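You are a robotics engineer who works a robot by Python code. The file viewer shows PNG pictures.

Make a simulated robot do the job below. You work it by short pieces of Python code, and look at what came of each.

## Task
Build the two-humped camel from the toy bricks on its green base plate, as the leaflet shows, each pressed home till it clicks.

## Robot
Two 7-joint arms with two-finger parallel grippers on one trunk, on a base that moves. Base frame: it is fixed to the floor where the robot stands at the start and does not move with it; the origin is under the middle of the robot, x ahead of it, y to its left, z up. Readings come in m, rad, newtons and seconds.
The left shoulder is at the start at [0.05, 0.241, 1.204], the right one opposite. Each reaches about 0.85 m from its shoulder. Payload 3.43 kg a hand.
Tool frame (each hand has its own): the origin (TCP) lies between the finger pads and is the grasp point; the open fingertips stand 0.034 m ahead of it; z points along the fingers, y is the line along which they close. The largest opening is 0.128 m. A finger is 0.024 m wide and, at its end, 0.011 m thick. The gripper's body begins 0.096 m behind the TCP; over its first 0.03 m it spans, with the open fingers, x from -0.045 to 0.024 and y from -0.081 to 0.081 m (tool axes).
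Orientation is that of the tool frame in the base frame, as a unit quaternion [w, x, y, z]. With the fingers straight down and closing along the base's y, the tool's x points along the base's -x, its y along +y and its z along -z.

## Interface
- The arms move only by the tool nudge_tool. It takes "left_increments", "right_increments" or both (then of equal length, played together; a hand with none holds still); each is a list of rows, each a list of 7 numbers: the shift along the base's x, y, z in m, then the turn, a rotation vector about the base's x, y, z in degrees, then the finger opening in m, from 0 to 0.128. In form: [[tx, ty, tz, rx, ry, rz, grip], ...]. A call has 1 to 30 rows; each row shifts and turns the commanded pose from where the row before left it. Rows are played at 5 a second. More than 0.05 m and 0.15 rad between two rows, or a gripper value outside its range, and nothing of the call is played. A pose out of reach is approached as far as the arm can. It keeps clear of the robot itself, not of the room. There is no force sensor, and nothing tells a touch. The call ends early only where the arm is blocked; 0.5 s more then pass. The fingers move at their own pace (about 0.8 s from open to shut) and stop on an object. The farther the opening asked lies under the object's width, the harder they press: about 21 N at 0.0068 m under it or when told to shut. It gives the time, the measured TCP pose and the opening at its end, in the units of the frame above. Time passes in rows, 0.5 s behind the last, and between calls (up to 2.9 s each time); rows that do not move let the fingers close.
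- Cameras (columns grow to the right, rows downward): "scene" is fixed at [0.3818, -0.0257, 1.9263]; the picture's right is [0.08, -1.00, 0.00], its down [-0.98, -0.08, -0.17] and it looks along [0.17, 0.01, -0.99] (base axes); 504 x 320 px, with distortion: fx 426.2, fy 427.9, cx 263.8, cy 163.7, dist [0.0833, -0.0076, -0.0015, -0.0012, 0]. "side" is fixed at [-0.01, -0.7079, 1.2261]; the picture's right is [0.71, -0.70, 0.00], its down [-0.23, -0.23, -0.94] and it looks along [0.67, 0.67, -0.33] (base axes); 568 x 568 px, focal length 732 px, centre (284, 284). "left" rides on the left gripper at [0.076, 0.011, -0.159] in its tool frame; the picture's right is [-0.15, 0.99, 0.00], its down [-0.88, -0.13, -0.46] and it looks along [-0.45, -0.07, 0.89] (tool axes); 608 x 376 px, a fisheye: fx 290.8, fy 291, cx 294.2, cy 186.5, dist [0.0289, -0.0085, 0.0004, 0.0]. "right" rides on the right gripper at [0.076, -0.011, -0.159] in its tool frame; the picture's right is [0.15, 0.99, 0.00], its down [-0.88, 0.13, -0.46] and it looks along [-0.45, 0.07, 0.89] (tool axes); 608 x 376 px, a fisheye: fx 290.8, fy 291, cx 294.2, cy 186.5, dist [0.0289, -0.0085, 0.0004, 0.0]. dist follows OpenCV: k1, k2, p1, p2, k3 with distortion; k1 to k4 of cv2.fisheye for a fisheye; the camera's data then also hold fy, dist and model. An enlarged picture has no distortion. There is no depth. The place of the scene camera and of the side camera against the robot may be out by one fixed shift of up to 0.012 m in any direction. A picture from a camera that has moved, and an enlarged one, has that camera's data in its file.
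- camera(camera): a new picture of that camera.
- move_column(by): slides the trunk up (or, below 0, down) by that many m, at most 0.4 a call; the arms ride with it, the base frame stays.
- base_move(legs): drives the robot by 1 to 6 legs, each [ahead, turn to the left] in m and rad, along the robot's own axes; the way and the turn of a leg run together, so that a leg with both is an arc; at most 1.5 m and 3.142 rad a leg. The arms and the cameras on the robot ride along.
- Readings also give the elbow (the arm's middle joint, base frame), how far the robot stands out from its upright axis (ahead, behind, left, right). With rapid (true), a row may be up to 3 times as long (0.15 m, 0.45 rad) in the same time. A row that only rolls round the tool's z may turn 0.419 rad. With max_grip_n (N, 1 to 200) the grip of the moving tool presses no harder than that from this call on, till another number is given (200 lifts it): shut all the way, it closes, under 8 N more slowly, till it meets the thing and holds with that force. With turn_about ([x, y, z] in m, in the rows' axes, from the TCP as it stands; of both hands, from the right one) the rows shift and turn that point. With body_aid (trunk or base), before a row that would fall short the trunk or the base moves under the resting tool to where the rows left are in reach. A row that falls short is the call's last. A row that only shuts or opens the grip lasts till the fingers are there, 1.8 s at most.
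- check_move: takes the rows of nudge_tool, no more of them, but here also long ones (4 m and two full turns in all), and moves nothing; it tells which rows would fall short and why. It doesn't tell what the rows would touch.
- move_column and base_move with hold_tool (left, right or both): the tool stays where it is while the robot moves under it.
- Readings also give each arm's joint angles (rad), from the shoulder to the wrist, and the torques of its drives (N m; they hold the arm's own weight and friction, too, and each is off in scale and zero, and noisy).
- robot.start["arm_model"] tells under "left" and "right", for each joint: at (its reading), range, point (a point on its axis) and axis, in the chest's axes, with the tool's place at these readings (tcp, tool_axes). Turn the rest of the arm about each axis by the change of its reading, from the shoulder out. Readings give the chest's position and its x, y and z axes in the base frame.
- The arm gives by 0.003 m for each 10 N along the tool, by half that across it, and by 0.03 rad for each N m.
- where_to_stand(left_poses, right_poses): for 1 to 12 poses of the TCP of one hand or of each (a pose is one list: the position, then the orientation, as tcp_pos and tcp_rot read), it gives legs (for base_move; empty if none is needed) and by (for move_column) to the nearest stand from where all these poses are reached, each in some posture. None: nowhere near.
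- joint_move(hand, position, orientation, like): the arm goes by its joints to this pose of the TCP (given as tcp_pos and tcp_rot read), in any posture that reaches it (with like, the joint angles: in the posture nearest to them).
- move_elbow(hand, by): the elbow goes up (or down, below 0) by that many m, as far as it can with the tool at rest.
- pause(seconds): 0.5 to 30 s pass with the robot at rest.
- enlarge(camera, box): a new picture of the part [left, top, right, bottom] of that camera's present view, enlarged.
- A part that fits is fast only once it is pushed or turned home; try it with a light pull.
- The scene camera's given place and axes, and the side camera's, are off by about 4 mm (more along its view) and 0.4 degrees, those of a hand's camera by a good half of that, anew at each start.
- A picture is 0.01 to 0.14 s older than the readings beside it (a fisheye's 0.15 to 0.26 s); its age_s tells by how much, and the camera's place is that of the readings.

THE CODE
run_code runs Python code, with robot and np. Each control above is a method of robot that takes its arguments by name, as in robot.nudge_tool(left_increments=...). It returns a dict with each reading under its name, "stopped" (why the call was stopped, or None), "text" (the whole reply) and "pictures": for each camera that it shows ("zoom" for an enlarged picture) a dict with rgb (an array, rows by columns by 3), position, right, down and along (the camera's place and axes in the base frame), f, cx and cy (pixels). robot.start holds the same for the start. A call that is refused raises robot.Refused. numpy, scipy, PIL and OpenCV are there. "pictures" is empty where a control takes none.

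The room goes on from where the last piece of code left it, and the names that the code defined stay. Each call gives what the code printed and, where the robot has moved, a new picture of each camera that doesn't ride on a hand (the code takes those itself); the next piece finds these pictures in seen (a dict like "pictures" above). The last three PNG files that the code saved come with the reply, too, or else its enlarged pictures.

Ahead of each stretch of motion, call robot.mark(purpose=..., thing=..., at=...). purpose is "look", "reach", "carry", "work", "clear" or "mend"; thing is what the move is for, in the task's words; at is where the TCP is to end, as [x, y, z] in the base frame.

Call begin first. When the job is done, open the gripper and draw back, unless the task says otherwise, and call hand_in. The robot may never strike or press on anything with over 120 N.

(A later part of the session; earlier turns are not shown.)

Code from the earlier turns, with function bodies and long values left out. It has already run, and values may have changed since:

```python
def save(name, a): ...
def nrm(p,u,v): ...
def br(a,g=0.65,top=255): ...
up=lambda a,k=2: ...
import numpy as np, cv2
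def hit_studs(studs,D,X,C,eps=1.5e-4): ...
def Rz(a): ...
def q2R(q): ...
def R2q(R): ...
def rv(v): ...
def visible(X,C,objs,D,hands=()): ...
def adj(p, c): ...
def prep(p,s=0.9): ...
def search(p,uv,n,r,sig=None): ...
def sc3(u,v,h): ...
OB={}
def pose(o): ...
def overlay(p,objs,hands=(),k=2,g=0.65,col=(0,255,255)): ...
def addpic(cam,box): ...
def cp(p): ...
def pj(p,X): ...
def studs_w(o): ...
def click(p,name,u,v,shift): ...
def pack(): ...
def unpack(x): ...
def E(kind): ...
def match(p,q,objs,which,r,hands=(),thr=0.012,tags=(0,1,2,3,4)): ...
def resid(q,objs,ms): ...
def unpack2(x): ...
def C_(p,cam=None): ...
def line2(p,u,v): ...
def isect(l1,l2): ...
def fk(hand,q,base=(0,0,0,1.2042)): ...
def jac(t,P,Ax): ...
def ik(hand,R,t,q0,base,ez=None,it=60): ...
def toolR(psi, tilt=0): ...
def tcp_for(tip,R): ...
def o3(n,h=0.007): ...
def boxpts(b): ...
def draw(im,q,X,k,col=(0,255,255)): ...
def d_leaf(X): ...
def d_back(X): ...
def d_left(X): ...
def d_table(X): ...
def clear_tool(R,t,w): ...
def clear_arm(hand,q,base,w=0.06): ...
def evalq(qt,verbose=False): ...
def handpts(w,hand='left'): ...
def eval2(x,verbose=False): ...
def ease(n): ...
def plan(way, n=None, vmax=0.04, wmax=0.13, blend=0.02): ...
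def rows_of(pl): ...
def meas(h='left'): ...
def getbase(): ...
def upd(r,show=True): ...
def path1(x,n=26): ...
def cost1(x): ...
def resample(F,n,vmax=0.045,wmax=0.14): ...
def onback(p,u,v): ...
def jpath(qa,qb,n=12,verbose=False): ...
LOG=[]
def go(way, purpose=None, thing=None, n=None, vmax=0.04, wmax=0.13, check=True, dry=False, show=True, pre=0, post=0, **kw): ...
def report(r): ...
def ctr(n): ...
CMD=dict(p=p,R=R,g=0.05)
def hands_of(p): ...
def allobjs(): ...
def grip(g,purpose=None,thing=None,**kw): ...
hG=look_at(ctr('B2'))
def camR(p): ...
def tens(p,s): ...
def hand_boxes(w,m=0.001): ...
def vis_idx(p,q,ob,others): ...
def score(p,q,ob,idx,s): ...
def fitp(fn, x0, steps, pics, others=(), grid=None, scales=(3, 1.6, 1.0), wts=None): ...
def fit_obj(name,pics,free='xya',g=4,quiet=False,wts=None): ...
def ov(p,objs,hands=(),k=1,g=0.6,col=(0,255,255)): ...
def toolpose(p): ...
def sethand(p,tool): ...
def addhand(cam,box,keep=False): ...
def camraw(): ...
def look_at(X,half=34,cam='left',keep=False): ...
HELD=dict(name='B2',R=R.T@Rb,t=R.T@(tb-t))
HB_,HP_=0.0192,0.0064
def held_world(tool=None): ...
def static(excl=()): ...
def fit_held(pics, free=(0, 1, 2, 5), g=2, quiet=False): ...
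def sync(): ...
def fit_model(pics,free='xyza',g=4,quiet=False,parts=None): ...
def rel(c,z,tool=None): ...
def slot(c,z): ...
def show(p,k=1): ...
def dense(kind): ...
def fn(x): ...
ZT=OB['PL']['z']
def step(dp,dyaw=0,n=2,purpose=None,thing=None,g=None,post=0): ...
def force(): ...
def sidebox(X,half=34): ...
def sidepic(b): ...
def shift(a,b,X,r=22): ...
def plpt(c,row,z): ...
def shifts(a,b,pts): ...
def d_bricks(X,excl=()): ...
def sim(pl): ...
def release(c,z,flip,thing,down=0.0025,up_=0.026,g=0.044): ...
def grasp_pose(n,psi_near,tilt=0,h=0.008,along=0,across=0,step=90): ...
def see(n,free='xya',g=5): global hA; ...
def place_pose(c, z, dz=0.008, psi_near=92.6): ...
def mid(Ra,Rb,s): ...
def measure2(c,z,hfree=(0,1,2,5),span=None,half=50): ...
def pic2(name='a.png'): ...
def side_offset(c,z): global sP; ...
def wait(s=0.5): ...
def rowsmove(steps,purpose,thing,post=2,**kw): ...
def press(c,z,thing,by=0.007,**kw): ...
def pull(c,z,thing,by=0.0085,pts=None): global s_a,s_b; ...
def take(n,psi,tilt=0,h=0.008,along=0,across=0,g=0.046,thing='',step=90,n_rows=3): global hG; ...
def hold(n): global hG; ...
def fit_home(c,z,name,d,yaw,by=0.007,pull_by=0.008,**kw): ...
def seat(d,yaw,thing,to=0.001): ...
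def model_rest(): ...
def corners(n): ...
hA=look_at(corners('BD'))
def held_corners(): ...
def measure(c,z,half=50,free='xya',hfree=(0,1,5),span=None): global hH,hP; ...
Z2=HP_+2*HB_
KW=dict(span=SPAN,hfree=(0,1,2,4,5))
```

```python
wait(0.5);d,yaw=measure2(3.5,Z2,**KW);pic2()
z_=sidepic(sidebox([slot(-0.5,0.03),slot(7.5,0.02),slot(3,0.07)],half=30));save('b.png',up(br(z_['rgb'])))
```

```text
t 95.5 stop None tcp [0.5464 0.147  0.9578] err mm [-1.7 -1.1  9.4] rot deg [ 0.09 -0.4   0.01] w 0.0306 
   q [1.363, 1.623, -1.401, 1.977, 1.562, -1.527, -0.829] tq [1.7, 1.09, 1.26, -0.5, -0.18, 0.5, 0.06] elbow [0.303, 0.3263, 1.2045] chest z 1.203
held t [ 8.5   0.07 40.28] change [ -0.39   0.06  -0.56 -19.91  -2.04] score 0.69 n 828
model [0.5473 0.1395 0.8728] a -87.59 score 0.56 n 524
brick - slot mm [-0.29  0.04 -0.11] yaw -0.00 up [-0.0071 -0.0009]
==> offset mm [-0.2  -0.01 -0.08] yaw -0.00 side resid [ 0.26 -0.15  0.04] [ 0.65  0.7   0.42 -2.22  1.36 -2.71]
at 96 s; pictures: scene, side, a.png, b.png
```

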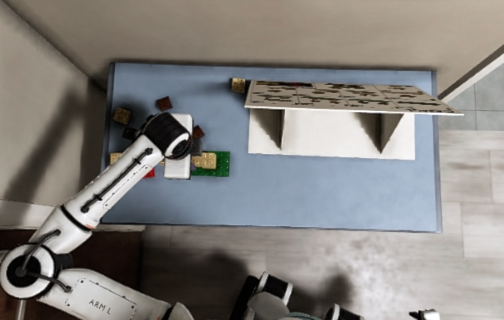

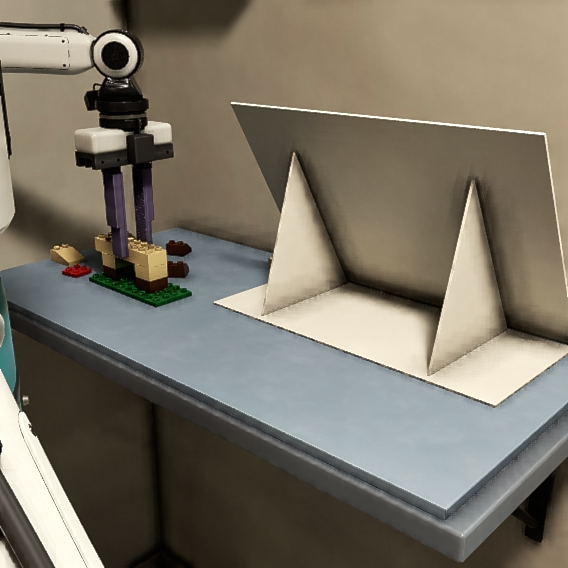

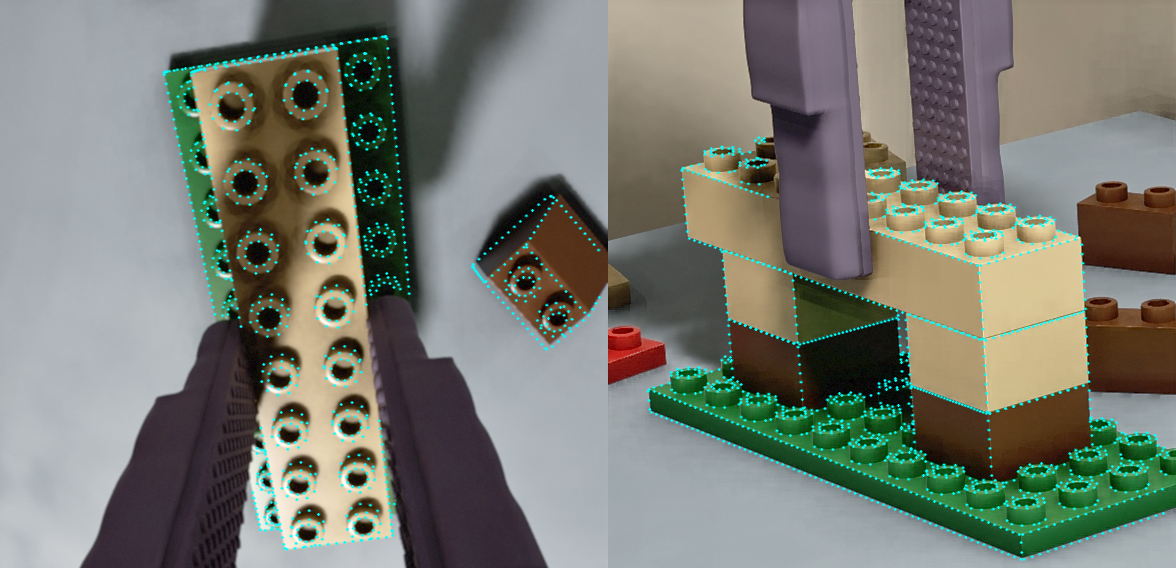

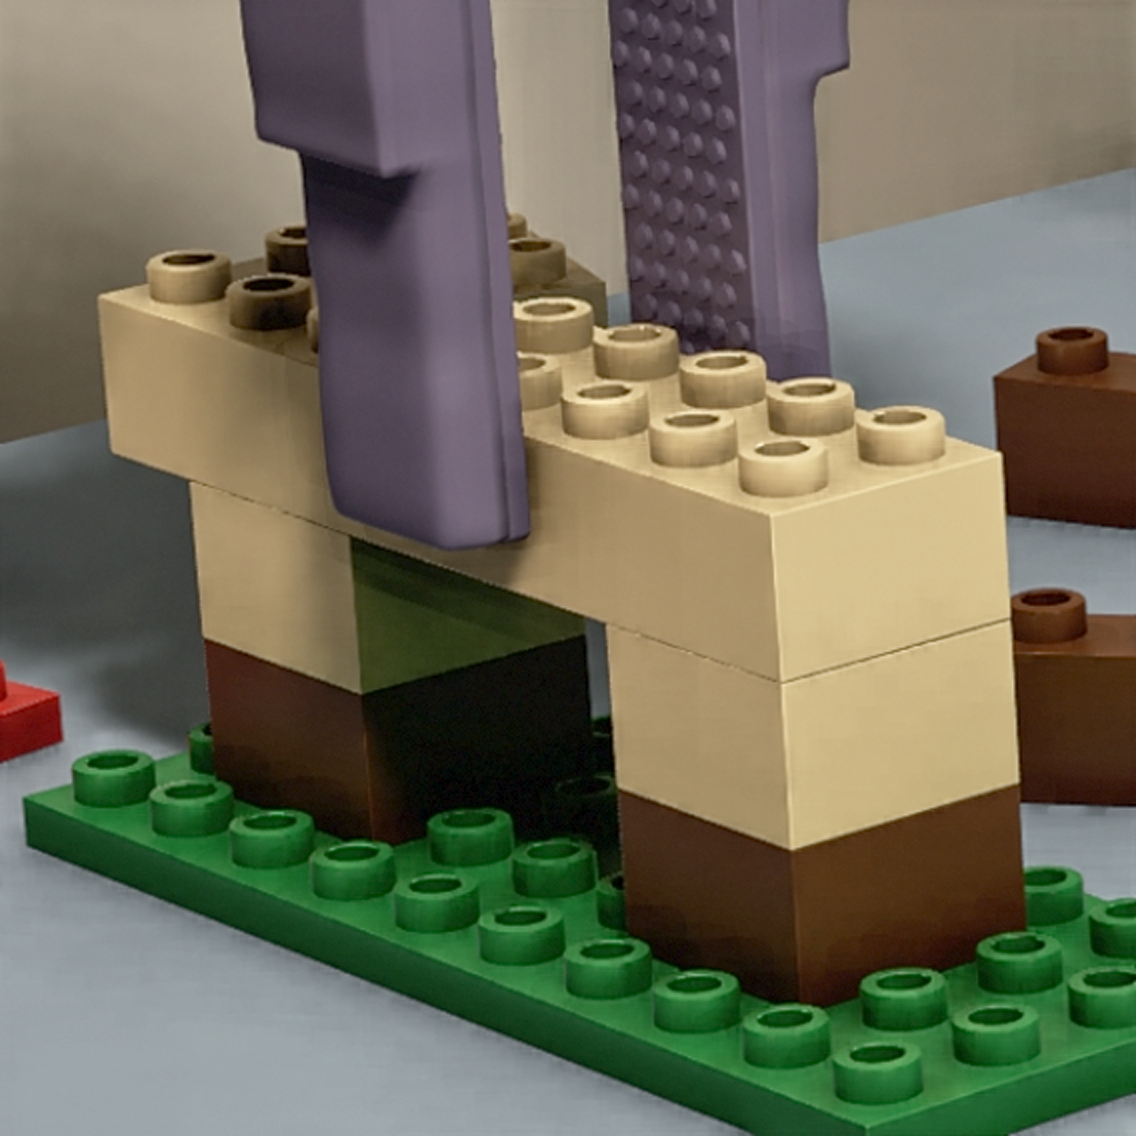

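```python
pull(3.5,Z2,'light pull on the body brick',by=0.0102,pts=dict(plate_c9=plpt(9,0,0.008),plate_c0=plpt(0.5,0,0.008),rear_foot=plpt(2.5,0.5,0.025),front_foot=plpt(7.5,0.5,0.025),body=plpt(7,1.5,Z2+0.02)))
```

```text
t 96.3 stop None tcp [0.5473 0.1465 0.9591] err mm [-0.8 -1.6  0.5] rot deg [0.08 0.08 0.09] w 0.0306 
   q [1.365, 1.623, -1.393, 1.981, 1.569, -1.543, -0.826] tq [6.75, 1.89, 6.6, -0.14, -0.03, -0.15, 0.07] elbow [0.303, 0.3263, 1.2045] chest z 1.2029
plate_c9 right/up mm [-0.82  1.56  0.94]
plate_c0 right/up mm [-1.08  1.73  0.91]
rear_foot right/up mm [-0.81  1.69  0.99]
front_foot right/up mm [-0.73  1.59  1.  ]
body right/up mm [-0.5   1.58  0.97]
at 96 s; pictures: scene, side, b.png
```

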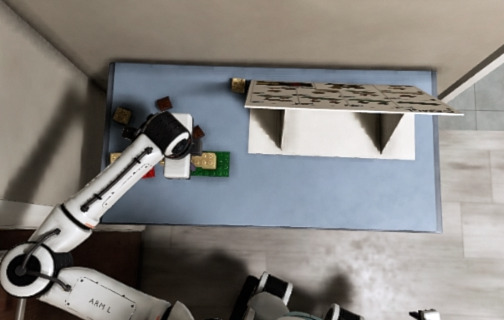

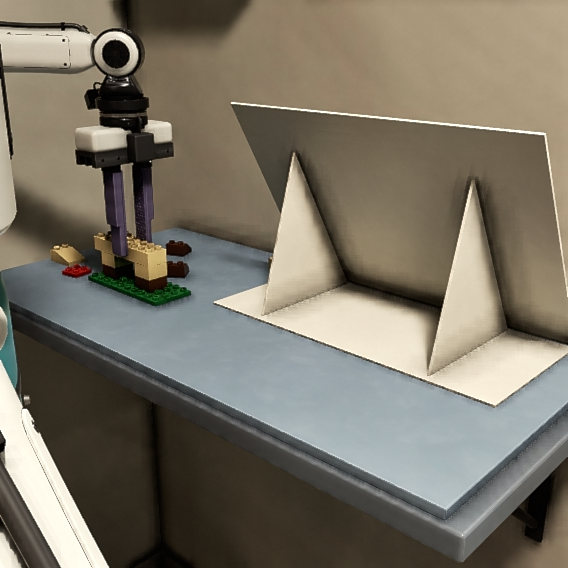

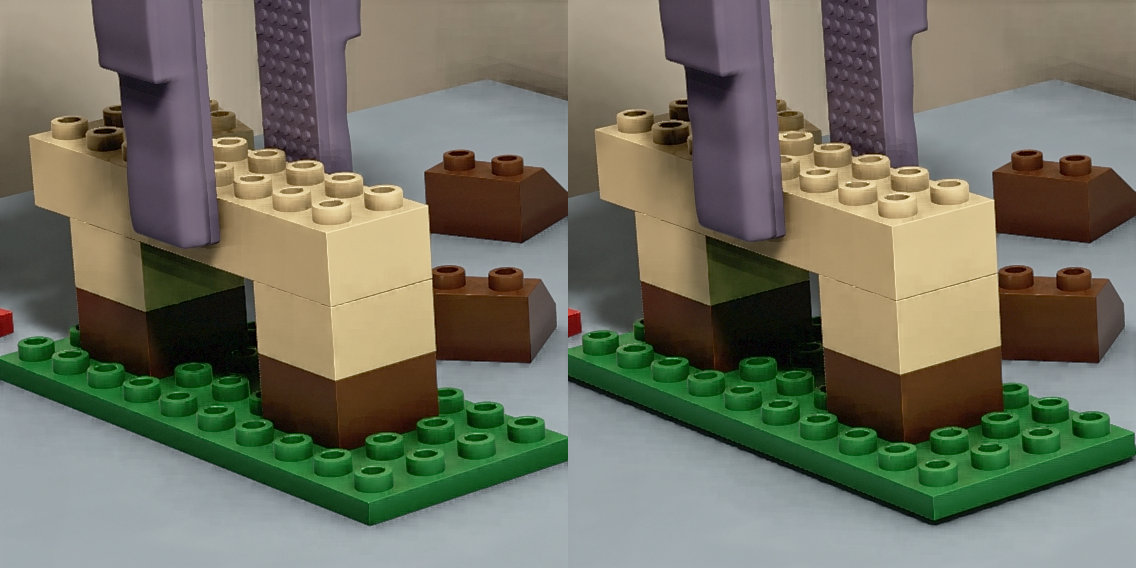

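```python
release(3.5,Z2,0,'long tan body brick',down=0.0022,up_=0.032);OB['PL'].update(x=0.5470,y=0.1400,z=ZT,a=np.radians(-87.58));sync()
pg,Rg=grasp_pose('RD',101,0,h=0.022)
go([(np.array([0.526,0.245,0.99]),mid(CMD['R'],Rg,0.9),0.046),(pg+[0,0,0.025],Rg,0.048),(pg,Rg,0.048)],'reach','red saddle plate',post=3,vmax=0.03)
see('RD');save('a.png',show(hA))
```

```text
t 97.9 stop None tcp [0.5464 0.1477 0.9898] err mm [-1.7 -0.4  1.4] rot deg [ 0.08 -0.08  0.17] w 0.0435 
   q [1.401, 1.623, -1.328, 1.981, 1.606, -1.634, -0.824] tq [6.37, 1.42, 6.63, -0.63, 0.03, -0.15, -0.04] elbow [0.3053, 0.3213, 1.2068] chest z 1.2031
fingers to bricks (0.0111, 'BD', 5) held to bricks None
11 rows; clear leaf/back/left/table [0.1053 0.1956 0.0707 0.0207] ik 0.000 [ 1.33  1.87 -1.51  1.87  1.59 -1.38 -1.02] [0.2335 0.3411 1.2215] every row is in reach
t 100.2 stop None tcp [0.5151 0.2585 0.9303] err mm [-2.1 -0.8  1.6] rot deg [ 0.25 -0.06 -0.13] w 0.0474 
   q [1.377, 1.871, -1.536, 1.881, 1.576, -1.412, -1.018] tq [4.16, 3.28, 6.1, 0.04, -0.01, -0.03, 0.02] elbow [0.2302, 0.3416, 1.2156] chest z 1.1994
RD fit [0.5172 0.2607 0.8727] a 12.09 score 0.64 n 267
moved by mm 1.4
at 100 s; pictures: scene, side, a.png
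```

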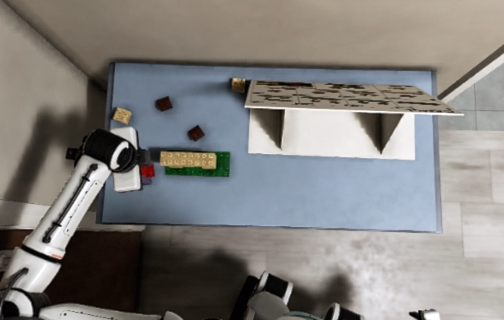

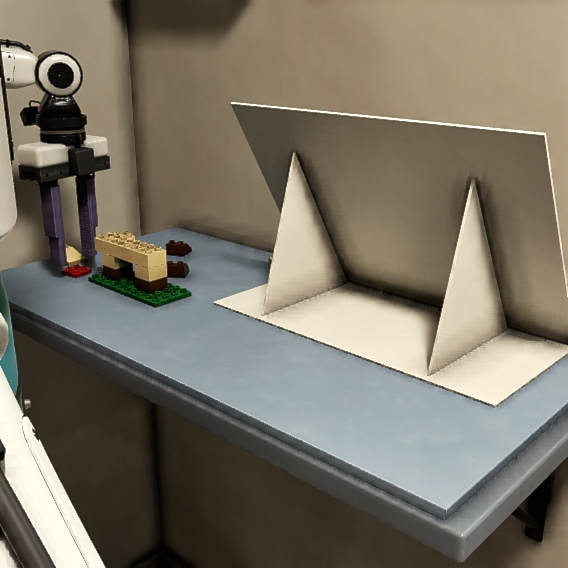

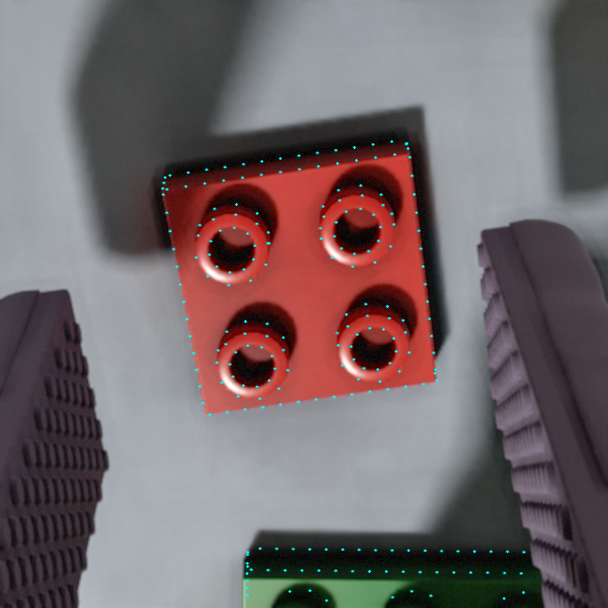

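```python
pg,Rg=grasp_pose('RD',101,0,h=-0.0003);pg=pg+[0.001,0,0]
go([(np.r_[pg[:2],CMD['p'][2]-0.006],Rg,0.044),(pg,Rg,0.044)],'reach','red saddle plate',n=4,post=2,check=False)
z_=sidepic(sidebox([ctr('RD'),ctr('RD')+[0,0,0.02]],half=30));hA=look_at(ctr('RD'));fit_obj('RD',[hA],free='xyza');print('tcp above its underside',meas()[0][2]-OB['RD']['z'])
save('a.png',np.hstack([show(hA)[:568],br(z_['rgb'])]))
```

```text
t 101.7 stop None tcp [0.5174 0.2607 0.9079] err mm [-0.8 -0.   1.5] rot deg [0.   0.   0.09] w 0.0437 
   q [1.398, 1.852, -1.623, 1.859, 1.553, -1.349, -1.011] tq [3.54, 2.78, 6.51, -0.18, 0.04, -0.05, 0.0] elbow [0.2341, 0.3405, 1.2096] chest z 1.1999
RD fit [0.5176 0.2613 0.8733] a 12.06 score 0.60 n 268
tcp above its underside 0.03460322992926412
at 102 s; pictures: scene, side, a.png
```

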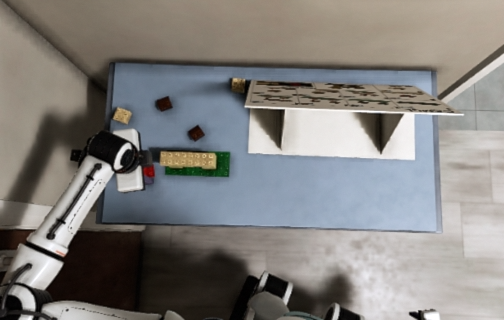

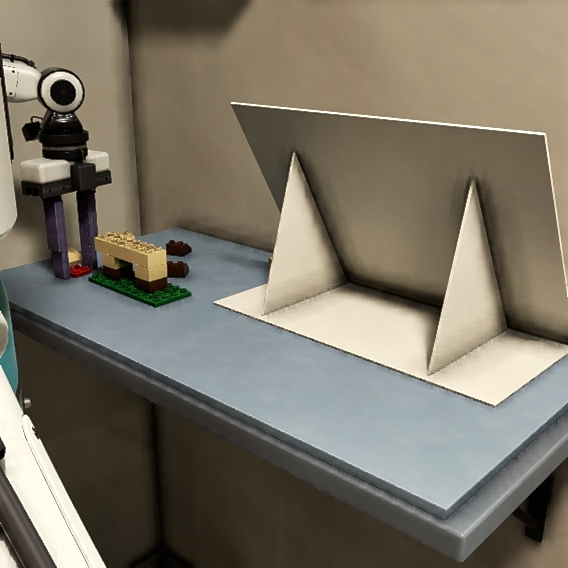

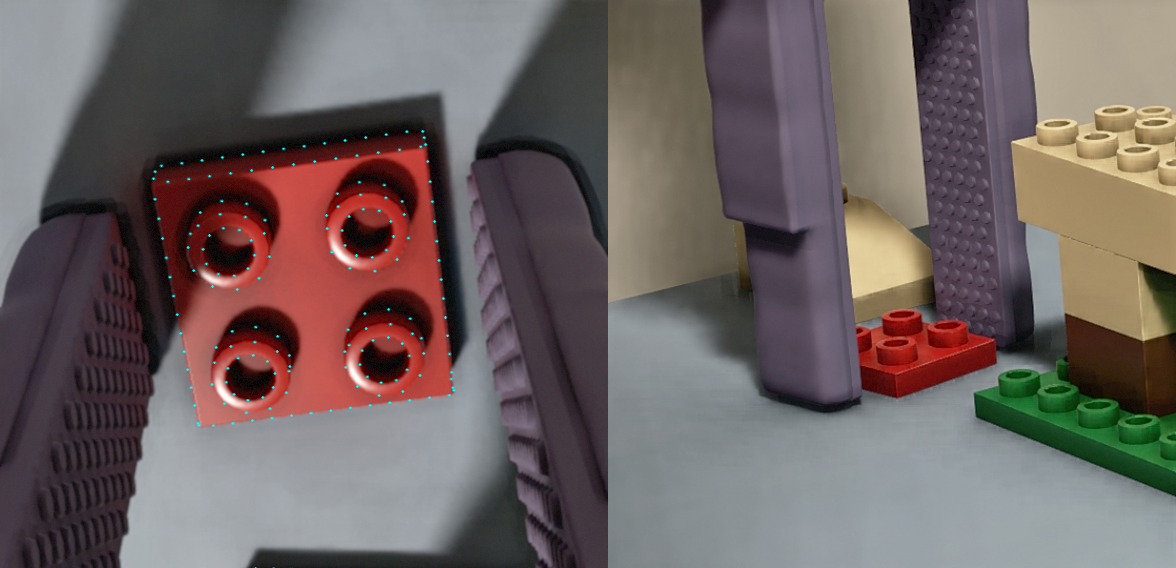

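```python
grip(0.0);hold('RD');save('c.png',show(hG))
Z3=HP_+3*HB_
pt,Rt=place_pose(2.5,Z3,dz=0.0055)
go([(CMD['p']+[0.004,-0.003,0.07],mid(CMD['R'],Rt,0.4),0),(np.r_[0.535,0.23,pt[2]+0.016],mid(CMD['R'],Rt,0.8),0),(pt+[0,0,0.012],Rt,0),(pt,Rt,0)],'carry','red saddle plate onto the body',post=3,vmax=0.025)
def span(c,z): return [slot(c,z+0.025),slot(max(c-3,-0.5),z),slot(c+3,z),slot(max(c-3,-0.5),0)]
KW=dict(span=span(2.5,Z3))
d,yaw=measure2(2.5,Z3,**KW);pic2()
```

```text
t 102.8 stop None tcp [0.5174 0.2602 0.9079] err mm [-0.8 -0.5  1.5] rot deg [0.   0.   0.09] w 0.0311 
   q [1.398, 1.852, -1.623, 1.861, 1.553, -1.349, -1.011] tq [2.82, 2.73, 6.17, -0.22, 0.01, 0.01, 0.03] elbow [0.2341, 0.3405, 1.2096] chest z 1.1999
RD fit [0.5174 0.2604 0.8727] a 12.51 score 0.55 n 260
held t [-0.01  0.   35.71] change [-0.21 -0.03  0.5  -1.46] score 0.55 n 257
fingers to bricks (0.0028, 'BD', 10) held to bricks (0.0011, 'BD', 10)
13 rows; clear leaf/back/left/table [0.1271 0.1967 0.0709 0.    ] ik 0.000 [ 1.47  1.67 -1.43  1.95  1.59 -1.6  -0.92] [0.2894 0.3291 1.204 ] every row is in reach
t 105.5 stop None tcp [0.5446 0.1705 0.9801] err mm [-1.  -1.5  2.2] rot deg [-0.08 -0.08  0.03] w 0.0311 
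   q [1.415, 1.676, -1.377, 1.953, 1.602, -1.602, -0.915] tq [5.67, 1.37, 6.33, -0.35, 0.01, -0.07, 0.03] elbow [0.2875, 0.3285, 1.2073] chest z 1.1999
held t [ 0.17  0.07 35.11] change [ 0.17  0.07 -0.6   4.34] score 0.60 n 255
model [0.5474 0.1386 0.8728] a -87.46 score 0.61 n 933
brick - slot mm [-1.27  0.09  8.14] yaw -0.33 up [-0.0014  0.0014]
==> offset mm [-1.2   0.11  8.28] yaw -0.33 side resid [ 0.16 -0.09  0.04] [ 0.66  0.66 -0.66 -2.26  2.25 -4.5 ]
at 106 s; pictures: scene, side, c.png, a.png
```

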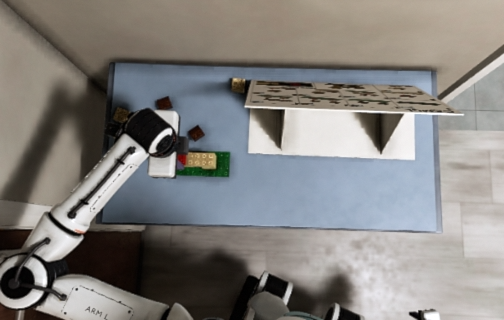

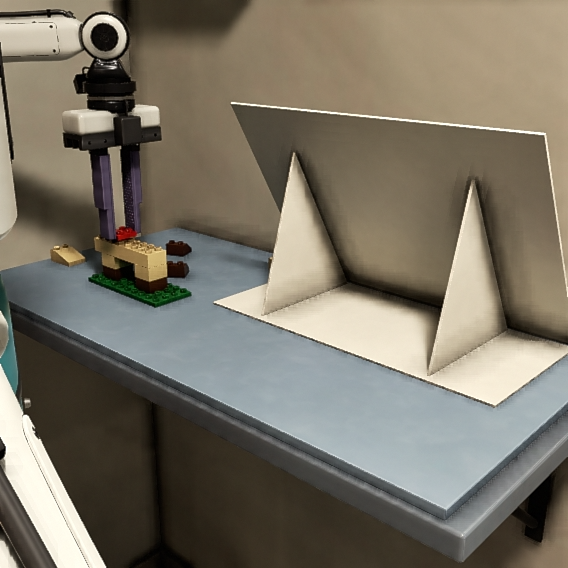

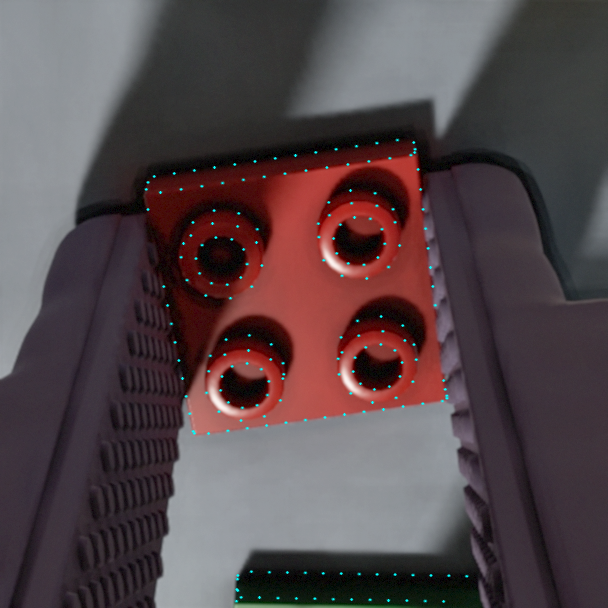

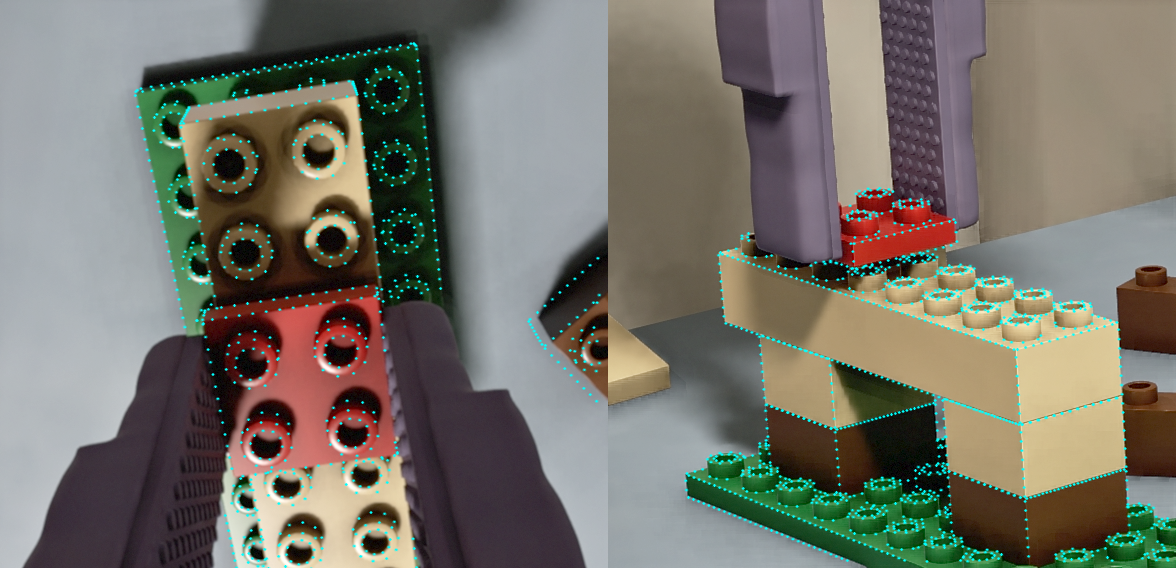

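```python
rowsmove([(0.001,0,-0.0017,0.3),(0,0,-0.0014)],'carry','red saddle plate onto the body',post=3);d,yaw=measure2(2.5,Z3,**KW);pic2()
```

```text
t 106.6 stop None tcp [0.5463 0.1705 0.9773] err mm [-0.3 -1.5  2.5] rot deg [-0.08 -0.08 -0.27] w 0.0311 
   q [1.412, 1.674, -1.381, 1.951, 1.6, -1.593, -0.916] tq [6.11, 2.42, 6.56, -0.3, -0.01, -0.05, 0.0] elbow [0.2923, 0.3312, 1.2079] chest z 1.1999
held t [ 0.16  0.09 35.15] change [-0.01  0.02  0.03 -0.64] score 0.60 n 252
model [0.5482 0.1387 0.8729] a -87.48 score 0.61 n 931
brick - slot mm [-0.38 -0.01  5.28] yaw -0.29 up [-0.0014  0.0014]
==> offset mm [-0.38  0.13  5.62] yaw -0.29 side resid [-0.04  0.03  0.01] [ 0.66  0.67 -1.32 -2.44  1.8  -4.31]
at 107 s; pictures: scene, side, a.png
```

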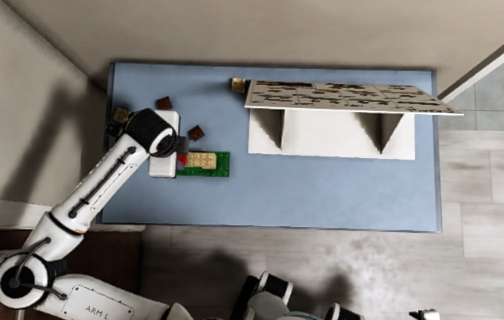

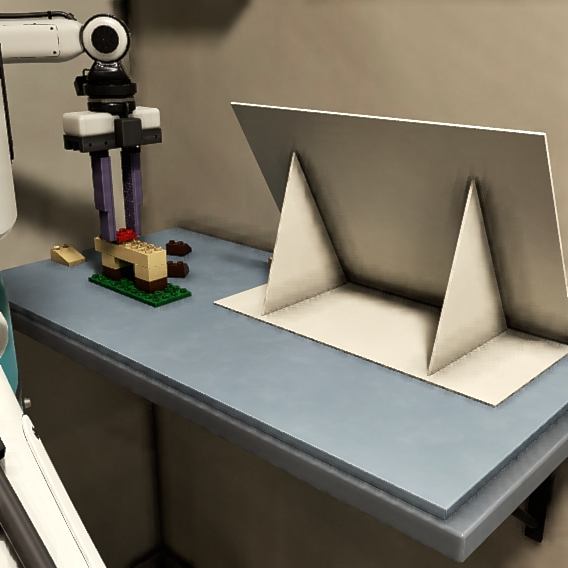

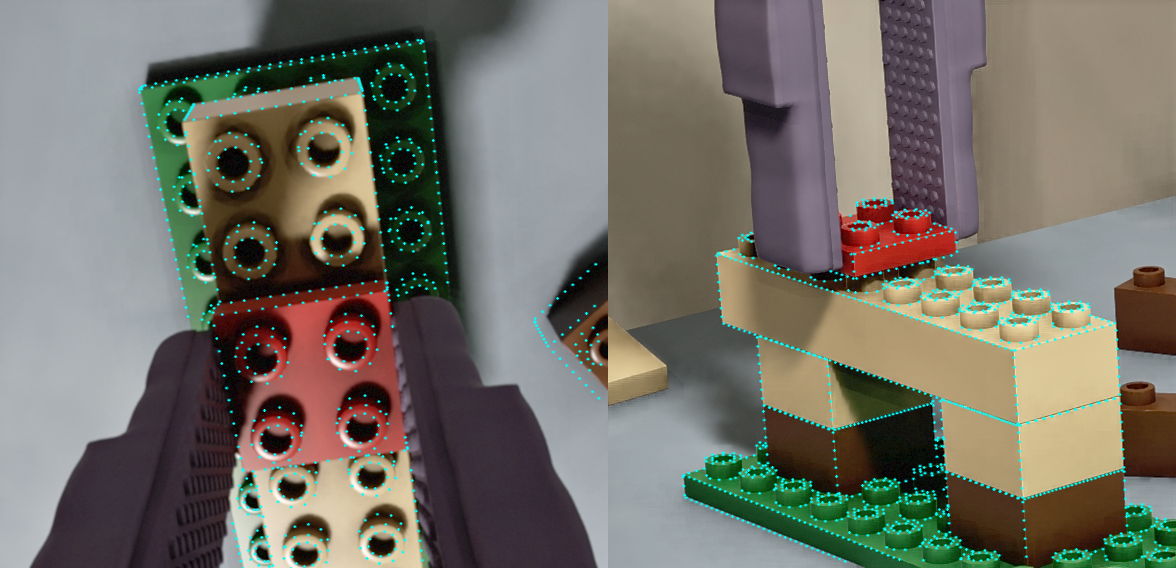

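```python
def land(c,z,name,dx,dy,dz,dyaw=0,to=0.002,by=0.008,pull_by=0.008,pts=None,**kw):
    h=dz-to;rowsmove([(dx,dy,-h*0.25,dyaw),(0,0,-h*0.35),(0,0,-h*0.4)],'work','set the %s on its studs'%name,post=2);d,yaw=measure2(c,z,**kw);pic2()
    if np.hypot(d[0]+0.0001,d[1])>0.0007 or d[2]>0.0039 or abs(yaw)>1.2: print('NOT SEATED');return d,yaw,False
    d,yaw=press(c,z,'press the %s home'%name,by=by,**kw);pic2()
    if abs(d[2])>0.0006: print('NOT HOME');return d,yaw,False
    pull(c,z,'light pull on the %s'%name,by=pull_by,pts=pts);return d,yaw,True
d,yaw,ok=land(2.5,Z3,'red saddle plate',0.0003,0.0002,d[2],0.1,**KW)
```

```text
t 107.7 stop None tcp [0.5449 0.1722 0.9758] err mm [-2.   0.   4.6] rot deg [-0.24 -0.09  0.12] w 0.0311 
   q [1.405, 1.676, -1.382, 1.948, 1.599, -1.583, -0.913] tq [3.9, 1.7, 4.78, -0.49, 0.05, 0.02, 0.01] elbow [0.2913, 0.3287, 1.2042] chest z 1.1994
held t [ 0.13  0.08 35.19] change [-0.02 -0.01  0.04  0.12] score 0.60 n 253
model [0.546  0.1395 0.873 ] a -87.56 score 0.64 n 937
brick - slot mm [0.39 0.68 3.63] yaw 0.27 up [-0.0015  0.0042]
==> offset mm [0.41 0.87 4.1 ] yaw 0.27 side resid [-0.    0.01  0.02] [ 0.65  0.67  0.99 -2.47  3.31 -1.93]
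NOT SEATED
at 108 s; pictures: scene, side, a.png
```

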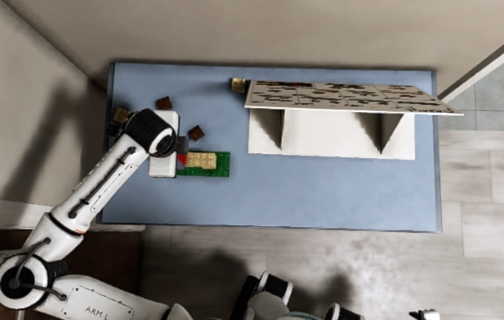

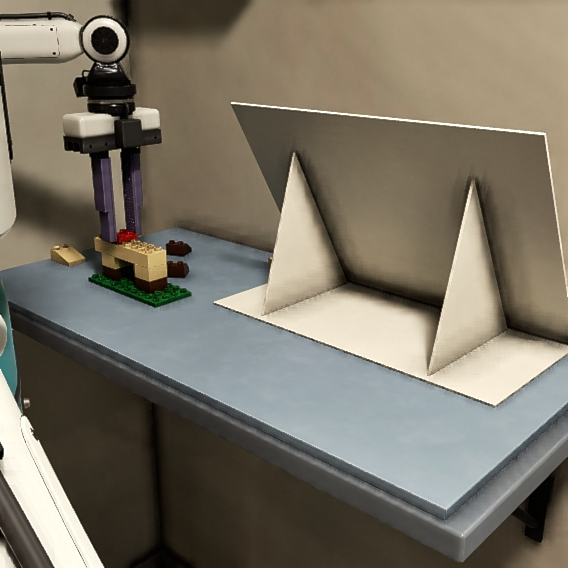

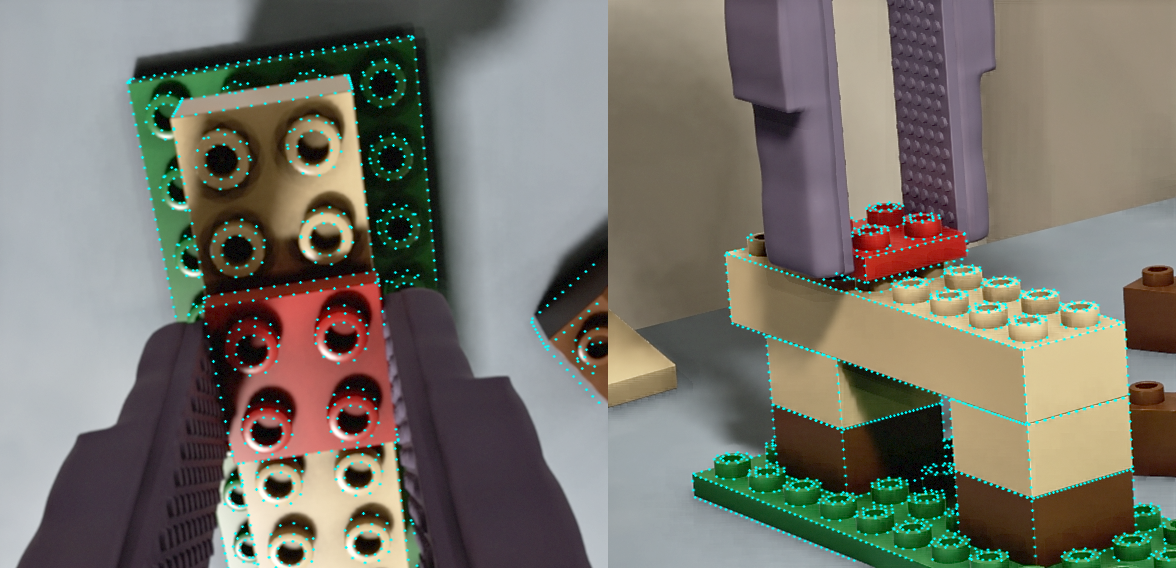

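```python
def hop(c,z,name,d,h=0.0032,gain=0.9,**kw):
    rowsmove([(0,0,h),(-d[0]*gain,-d[1]*gain,0),(0,0,0),(0,0,-h*0.45),(0,0,-h*0.55)],'mend','centre the %s on its studs'%name,post=2);d,yaw=measure2(c,z,**kw);pic2();return d,yaw
def home(c,z,name,d,yaw,by=0.008,pull_by=0.008,pts=None,**kw):
    if np.hypot(d[0]+0.0001,d[1])>0.0007 or d[2]>0.0039 or abs(yaw)>1.2: print('NOT SEATED');return d,yaw,False
    d,yaw=press(c,z,'press the %s home'%name,by=by,**kw);pic2()
    if abs(d[2])>0.0006: print('NOT HOME');return d,yaw,False
    pull(c,z,'light pull on the %s'%name,by=pull_by,pts=pts);return d,yaw,True
d,yaw=hop(2.5,Z3,'red saddle plate',d,**KW)
d,yaw,ok=home(2.5,Z3,'red saddle plate',d,yaw,pts=dict(plate_c9=plpt(9,0,0.008),plate_c0=plpt(0.5,0,0.008),body=plpt(7,1.5,Z2+0.02),red=plpt(3,1.5,Z3+0.008)),**KW)
```

```text
t 109.2 stop None tcp [0.5451 0.1705 0.9742] err mm [-1.5 -0.9  3. ] rot deg [-0.08 -0.24  0.12] w 0.0311 
   q [1.403, 1.676, -1.381, 1.957, 1.595, -1.581, -0.904] tq [4.3, 1.71, 4.98, -0.23, 0.32, -0.27, 0.11] elbow [0.2913, 0.3287, 1.2042] chest z 1.1994
held t [ 0.18  0.11 35.06] change [ 0.05  0.03 -0.12 -0.38] score 0.60 n 249
model [0.5471 0.1389 0.8722] a -87.18 score 0.61 n 935
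brick - slot mm [-0.22 -0.22  2.91] yaw -0.08 up [-0.0043  0.0013]
==> offset mm [-0.19 -0.13  3.17] yaw -0.08 side resid [ 0.06 -0.03  0.02] [ 0.67  0.67 -0.15 -1.72  1.56 -3.83]
t 110.1 stop None tcp [0.5442 0.1704 0.9703] err mm [-2.4 -1.   7.1] rot deg [ 0.01 -0.32  0.28] w 0.0311 
   q [1.395, 1.676, -1.386, 1.957, 1.59, -1.567, -0.906] tq [1.99, 1.47, 2.48, 0.44, 0.39, 0.05, 0.08] elbow [0.2913, 0.3287, 1.2042] chest z 1.1994
held t [ 0.27  0.13 34.8 ] change [ 0.08  0.02 -0.26 -0.94] score 0.59 n 233
model [0.5463 0.1389 0.8717] a -87.05 score 0.62 n 934
brick - slot mm [-0.14 -0.2  -0.24] yaw 0.01 up [-0.0057 -0.0001]
==> offset mm [-0.13 -0.11 -0.01] yaw 0.01 side resid [0.   0.   0.01] [ 0.67  0.68  0.61 -1.2   2.84 -5.11]
t 111.1 stop None tcp [0.5456 0.1701 0.9725] err mm [-1.  -1.3  1.3] rot deg [-0.08  0.08  0.12] w 0.0312 
   q [1.395, 1.674, -1.379, 1.953, 1.595, -1.58, -0.906] tq [5.46, 2.88, 6.25, 0.04, -0.08, 0.0, 0.04] elbow [0.2874, 0.3299, 1.2097] chest z 1.1993
plate_c9 right/up mm [-0.68  1.78  0.89]
plate_c0 right/up mm [-0.74  1.83  0.9 ]
body right/up mm [-0.43  1.78  0.93]
red right/up mm [-0.36  1.82  0.89]
at 111 s; pictures: scene, side, a.png, b.png
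```

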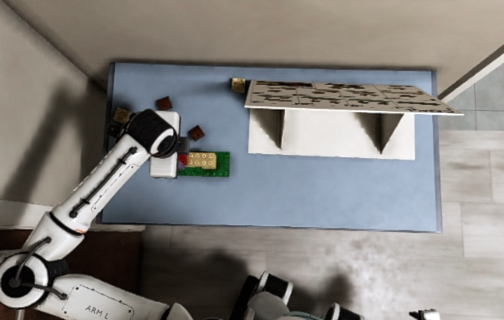

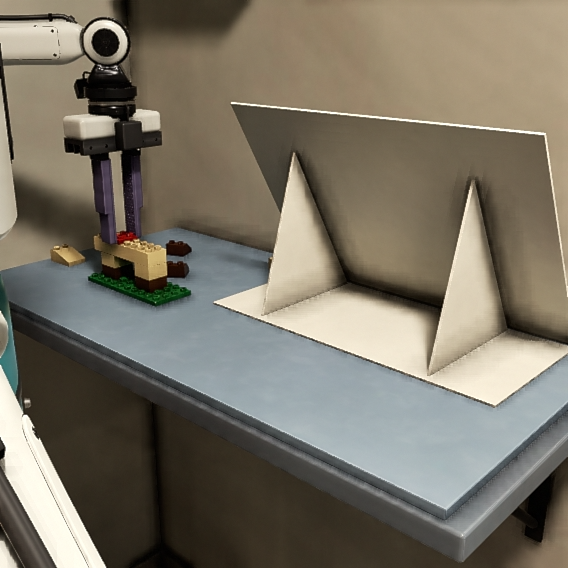

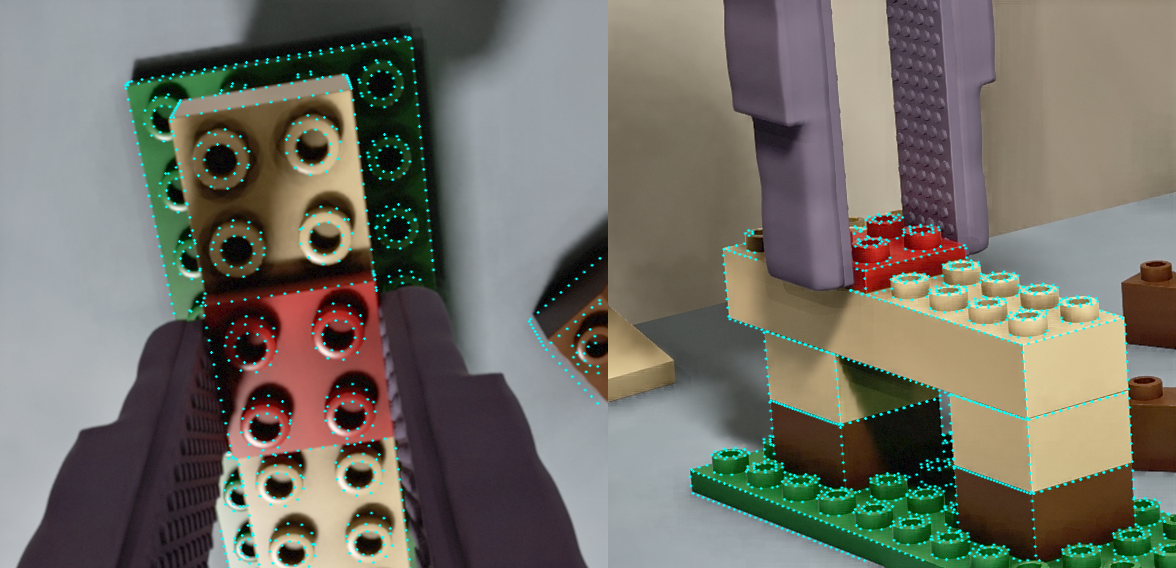

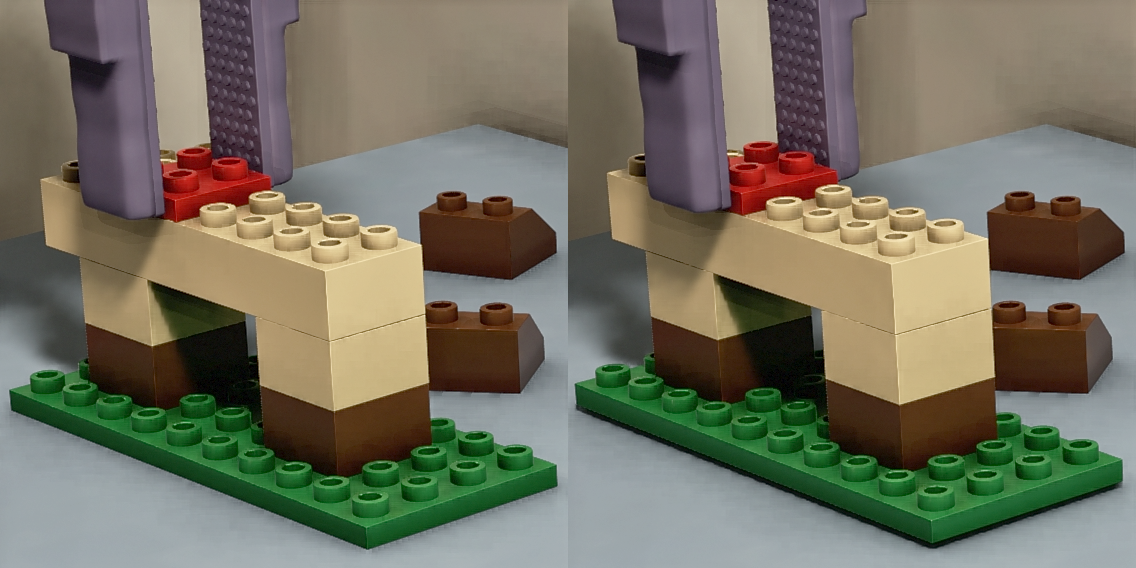

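```python
release(2.5,Z3,0,'red saddle plate',down=0.0023,up_=0.024);OB['PL'].update(x=0.5463,y=0.1393,z=ZT,a=np.radians(-87.1));sync()
pg,Rg=grasp_pose('S2',40,0,h=0.033,along=-0.003,step=360)
go([(np.array([0.605,0.152,0.995]),mid(CMD['R'],Rg,0.7),0.046),(pg+[0,0,0.02],Rg,0.048),(pg,Rg,0.048)],'reach','brown slope for the rear hump',post=3,vmax=0.03)
see('S2');save('a.png',show(hA))
```

```text
t 112.7 stop None tcp [0.5443 0.1718 0.995 ] err mm [-2.3  0.4  2.1] rot deg [-0.08 -0.08  0.28] w 0.0441 
   q [1.419, 1.672, -1.326, 1.95, 1.621, -1.649, -0.904] tq [5.71, 1.71, 6.56, -0.53, 0.03, -0.13, 0.01] elbow [0.2874, 0.3299, 1.2097] chest z 1.1993
fingers to bricks (0.0115, 'RD', 1) held to bricks None
13 rows; clear leaf/back/left/table [0.0623 0.0952 0.0833 0.0317] ik 0.000 [ 1.34  1.42 -1.38  1.67  1.53 -1.53 -1.86] [0.36   0.2968 1.1876] every row is in reach
t 115.5 stop None tcp [0.62   0.1451 0.9404] err mm [-0.4 -1.8  0.7] rot deg [ 0.    0.   -0.11] w 0.0481 
   q [1.3, 1.415, -1.349, 1.672, 1.527, -1.531, -1.859] tq [8.35, 3.47, 6.7, 0.31, 0.0, -0.1, 0.06] elbow [0.36, 0.2951, 1.192] chest z 1.2041
S2 fit [0.6246 0.1493 0.8727] a 39.61 score 0.56 n 231
moved by mm 2.0
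at 116 s; pictures: scene, side, a.png
```

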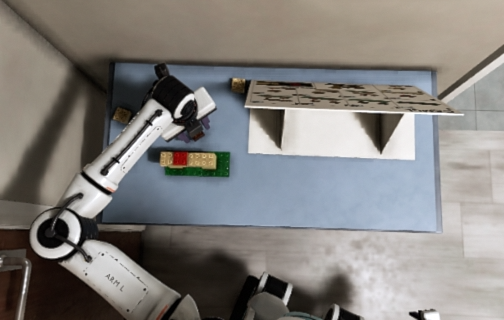

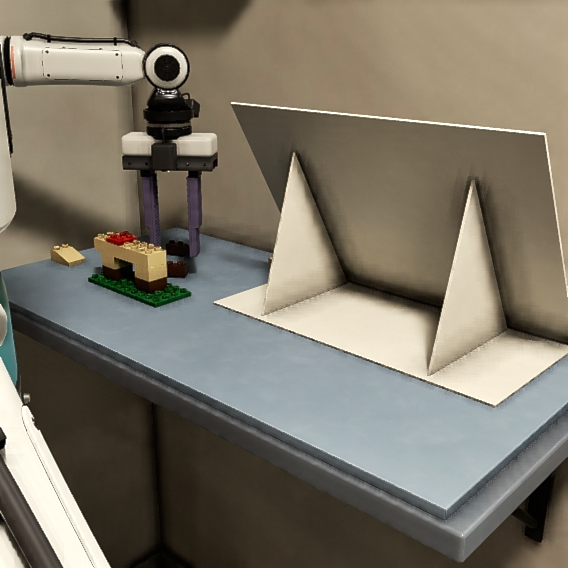

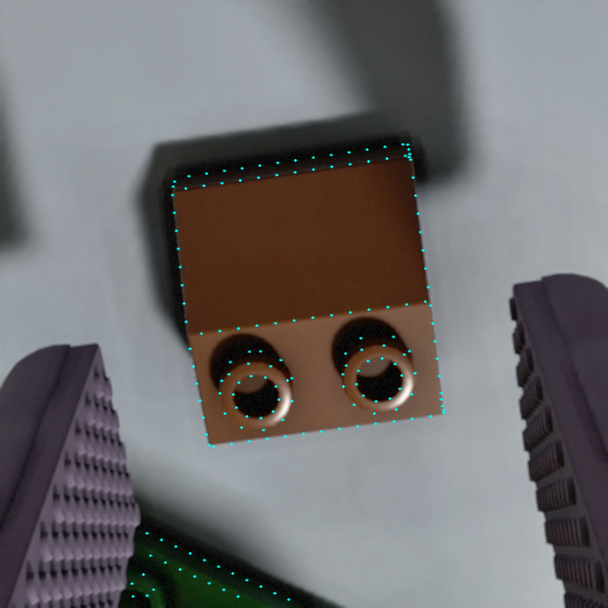

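```python
take('S2',40,0,h=0.003,along=-0.003,thing='brown slope for the rear hump',step=360);save('c.png',show(hG))
pt,Rt=place_pose(0.5,Z3,dz=0.0065);pt=pt+[0,0.0018,0]
print('slope falls toward',np.degrees(np.arctan2(*(Rt@HELD['R'])[1::-1,0])))
go([(CMD['p']+[-0.004,0.016,0.072],mid(CMD['R'],Rt,0.35),0),(np.r_[0.565,0.203,pt[2]+0.018],mid(CMD['R'],Rt,0.9),0),(pt+[0,0.001,0.012],Rt,0),(pt,Rt,0)],'carry','brown slope onto the body as the rear hump',post=3,vmax=0.025)
KW=dict(span=[slot(0.5,Z3+0.025),slot(-1,Z3),slot(4.5,Z3),slot(-1,0)])
d,yaw=measure2(0.5,Z3,**KW);pic2()
```

```text
fingers to bricks (0.0069, 'S2', 2) held to bricks None
clear [0.0623 0.0933 0.0993 0.0017]
t 117.1 stop None tcp [0.6212 0.1464 0.9122] err mm [-1.1 -1.   2.5] rot deg [-0.03 -0.25 -0.09] w 0.0307 
   q [1.243, 1.407, -1.372, 1.658, 1.504, -1.447, -1.862] tq [9.37, 3.18, 7.14, 0.06, -0.05, -0.11, 0.12] elbow [0.3618, 0.2979, 1.1859] chest z 1.2042
S2 fit [0.6239 0.1487 0.8727] a 39.74 score 0.49 n 179
held t [ 3.14  0.08 40.43] change [-0.41  0.12  0.92 12.3 ] score 0.49 n 178
slope falls toward 92.89999999999999
fingers to bricks (0.0033, 'RD', 11) held to bricks (0.0018, 'RD', 11)
14 rows; clear leaf/back/left/table [0.0641 0.0933 0.0779 0.0017] ik 0.000 [ 1.34  1.73 -1.32  1.91  1.61 -1.58 -0.99] [0.2731 0.3341 1.2162] every row is in reach
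t 120.0 stop None tcp [0.5415 0.2012 0.9854] err mm [-1.7 -0.7  1.8] rot deg [-0.08  0.08 -0.31] w 0.0307 
   q [1.293, 1.737, -1.272, 1.913, 1.623, -1.58, -0.99] tq [4.86, 4.4, 6.26, -0.85, 0.01, 0.0, 0.04] elbow [0.2712, 0.3343, 1.2179] chest z 1.2041
held t [ 3.73  0.07 39.2 ] change [ 0.59 -0.01 -1.23 -6.29] score 0.59 n 180
model [0.5466 0.1394 0.8732] a -87.31 score 0.63 n 849
brick - slot mm [-2.25  1.51  9.03] yaw 0.26 up [0.0014 0.0015]
==> offset mm [-2.19  1.85  9.99] yaw 0.26 side resid [ 0.09 -0.03  0.06] [ 0.65  0.64  0.17 -2.82  3.63 -1.02]
at 120 s; pictures: scene, side, c.png, a.png
```

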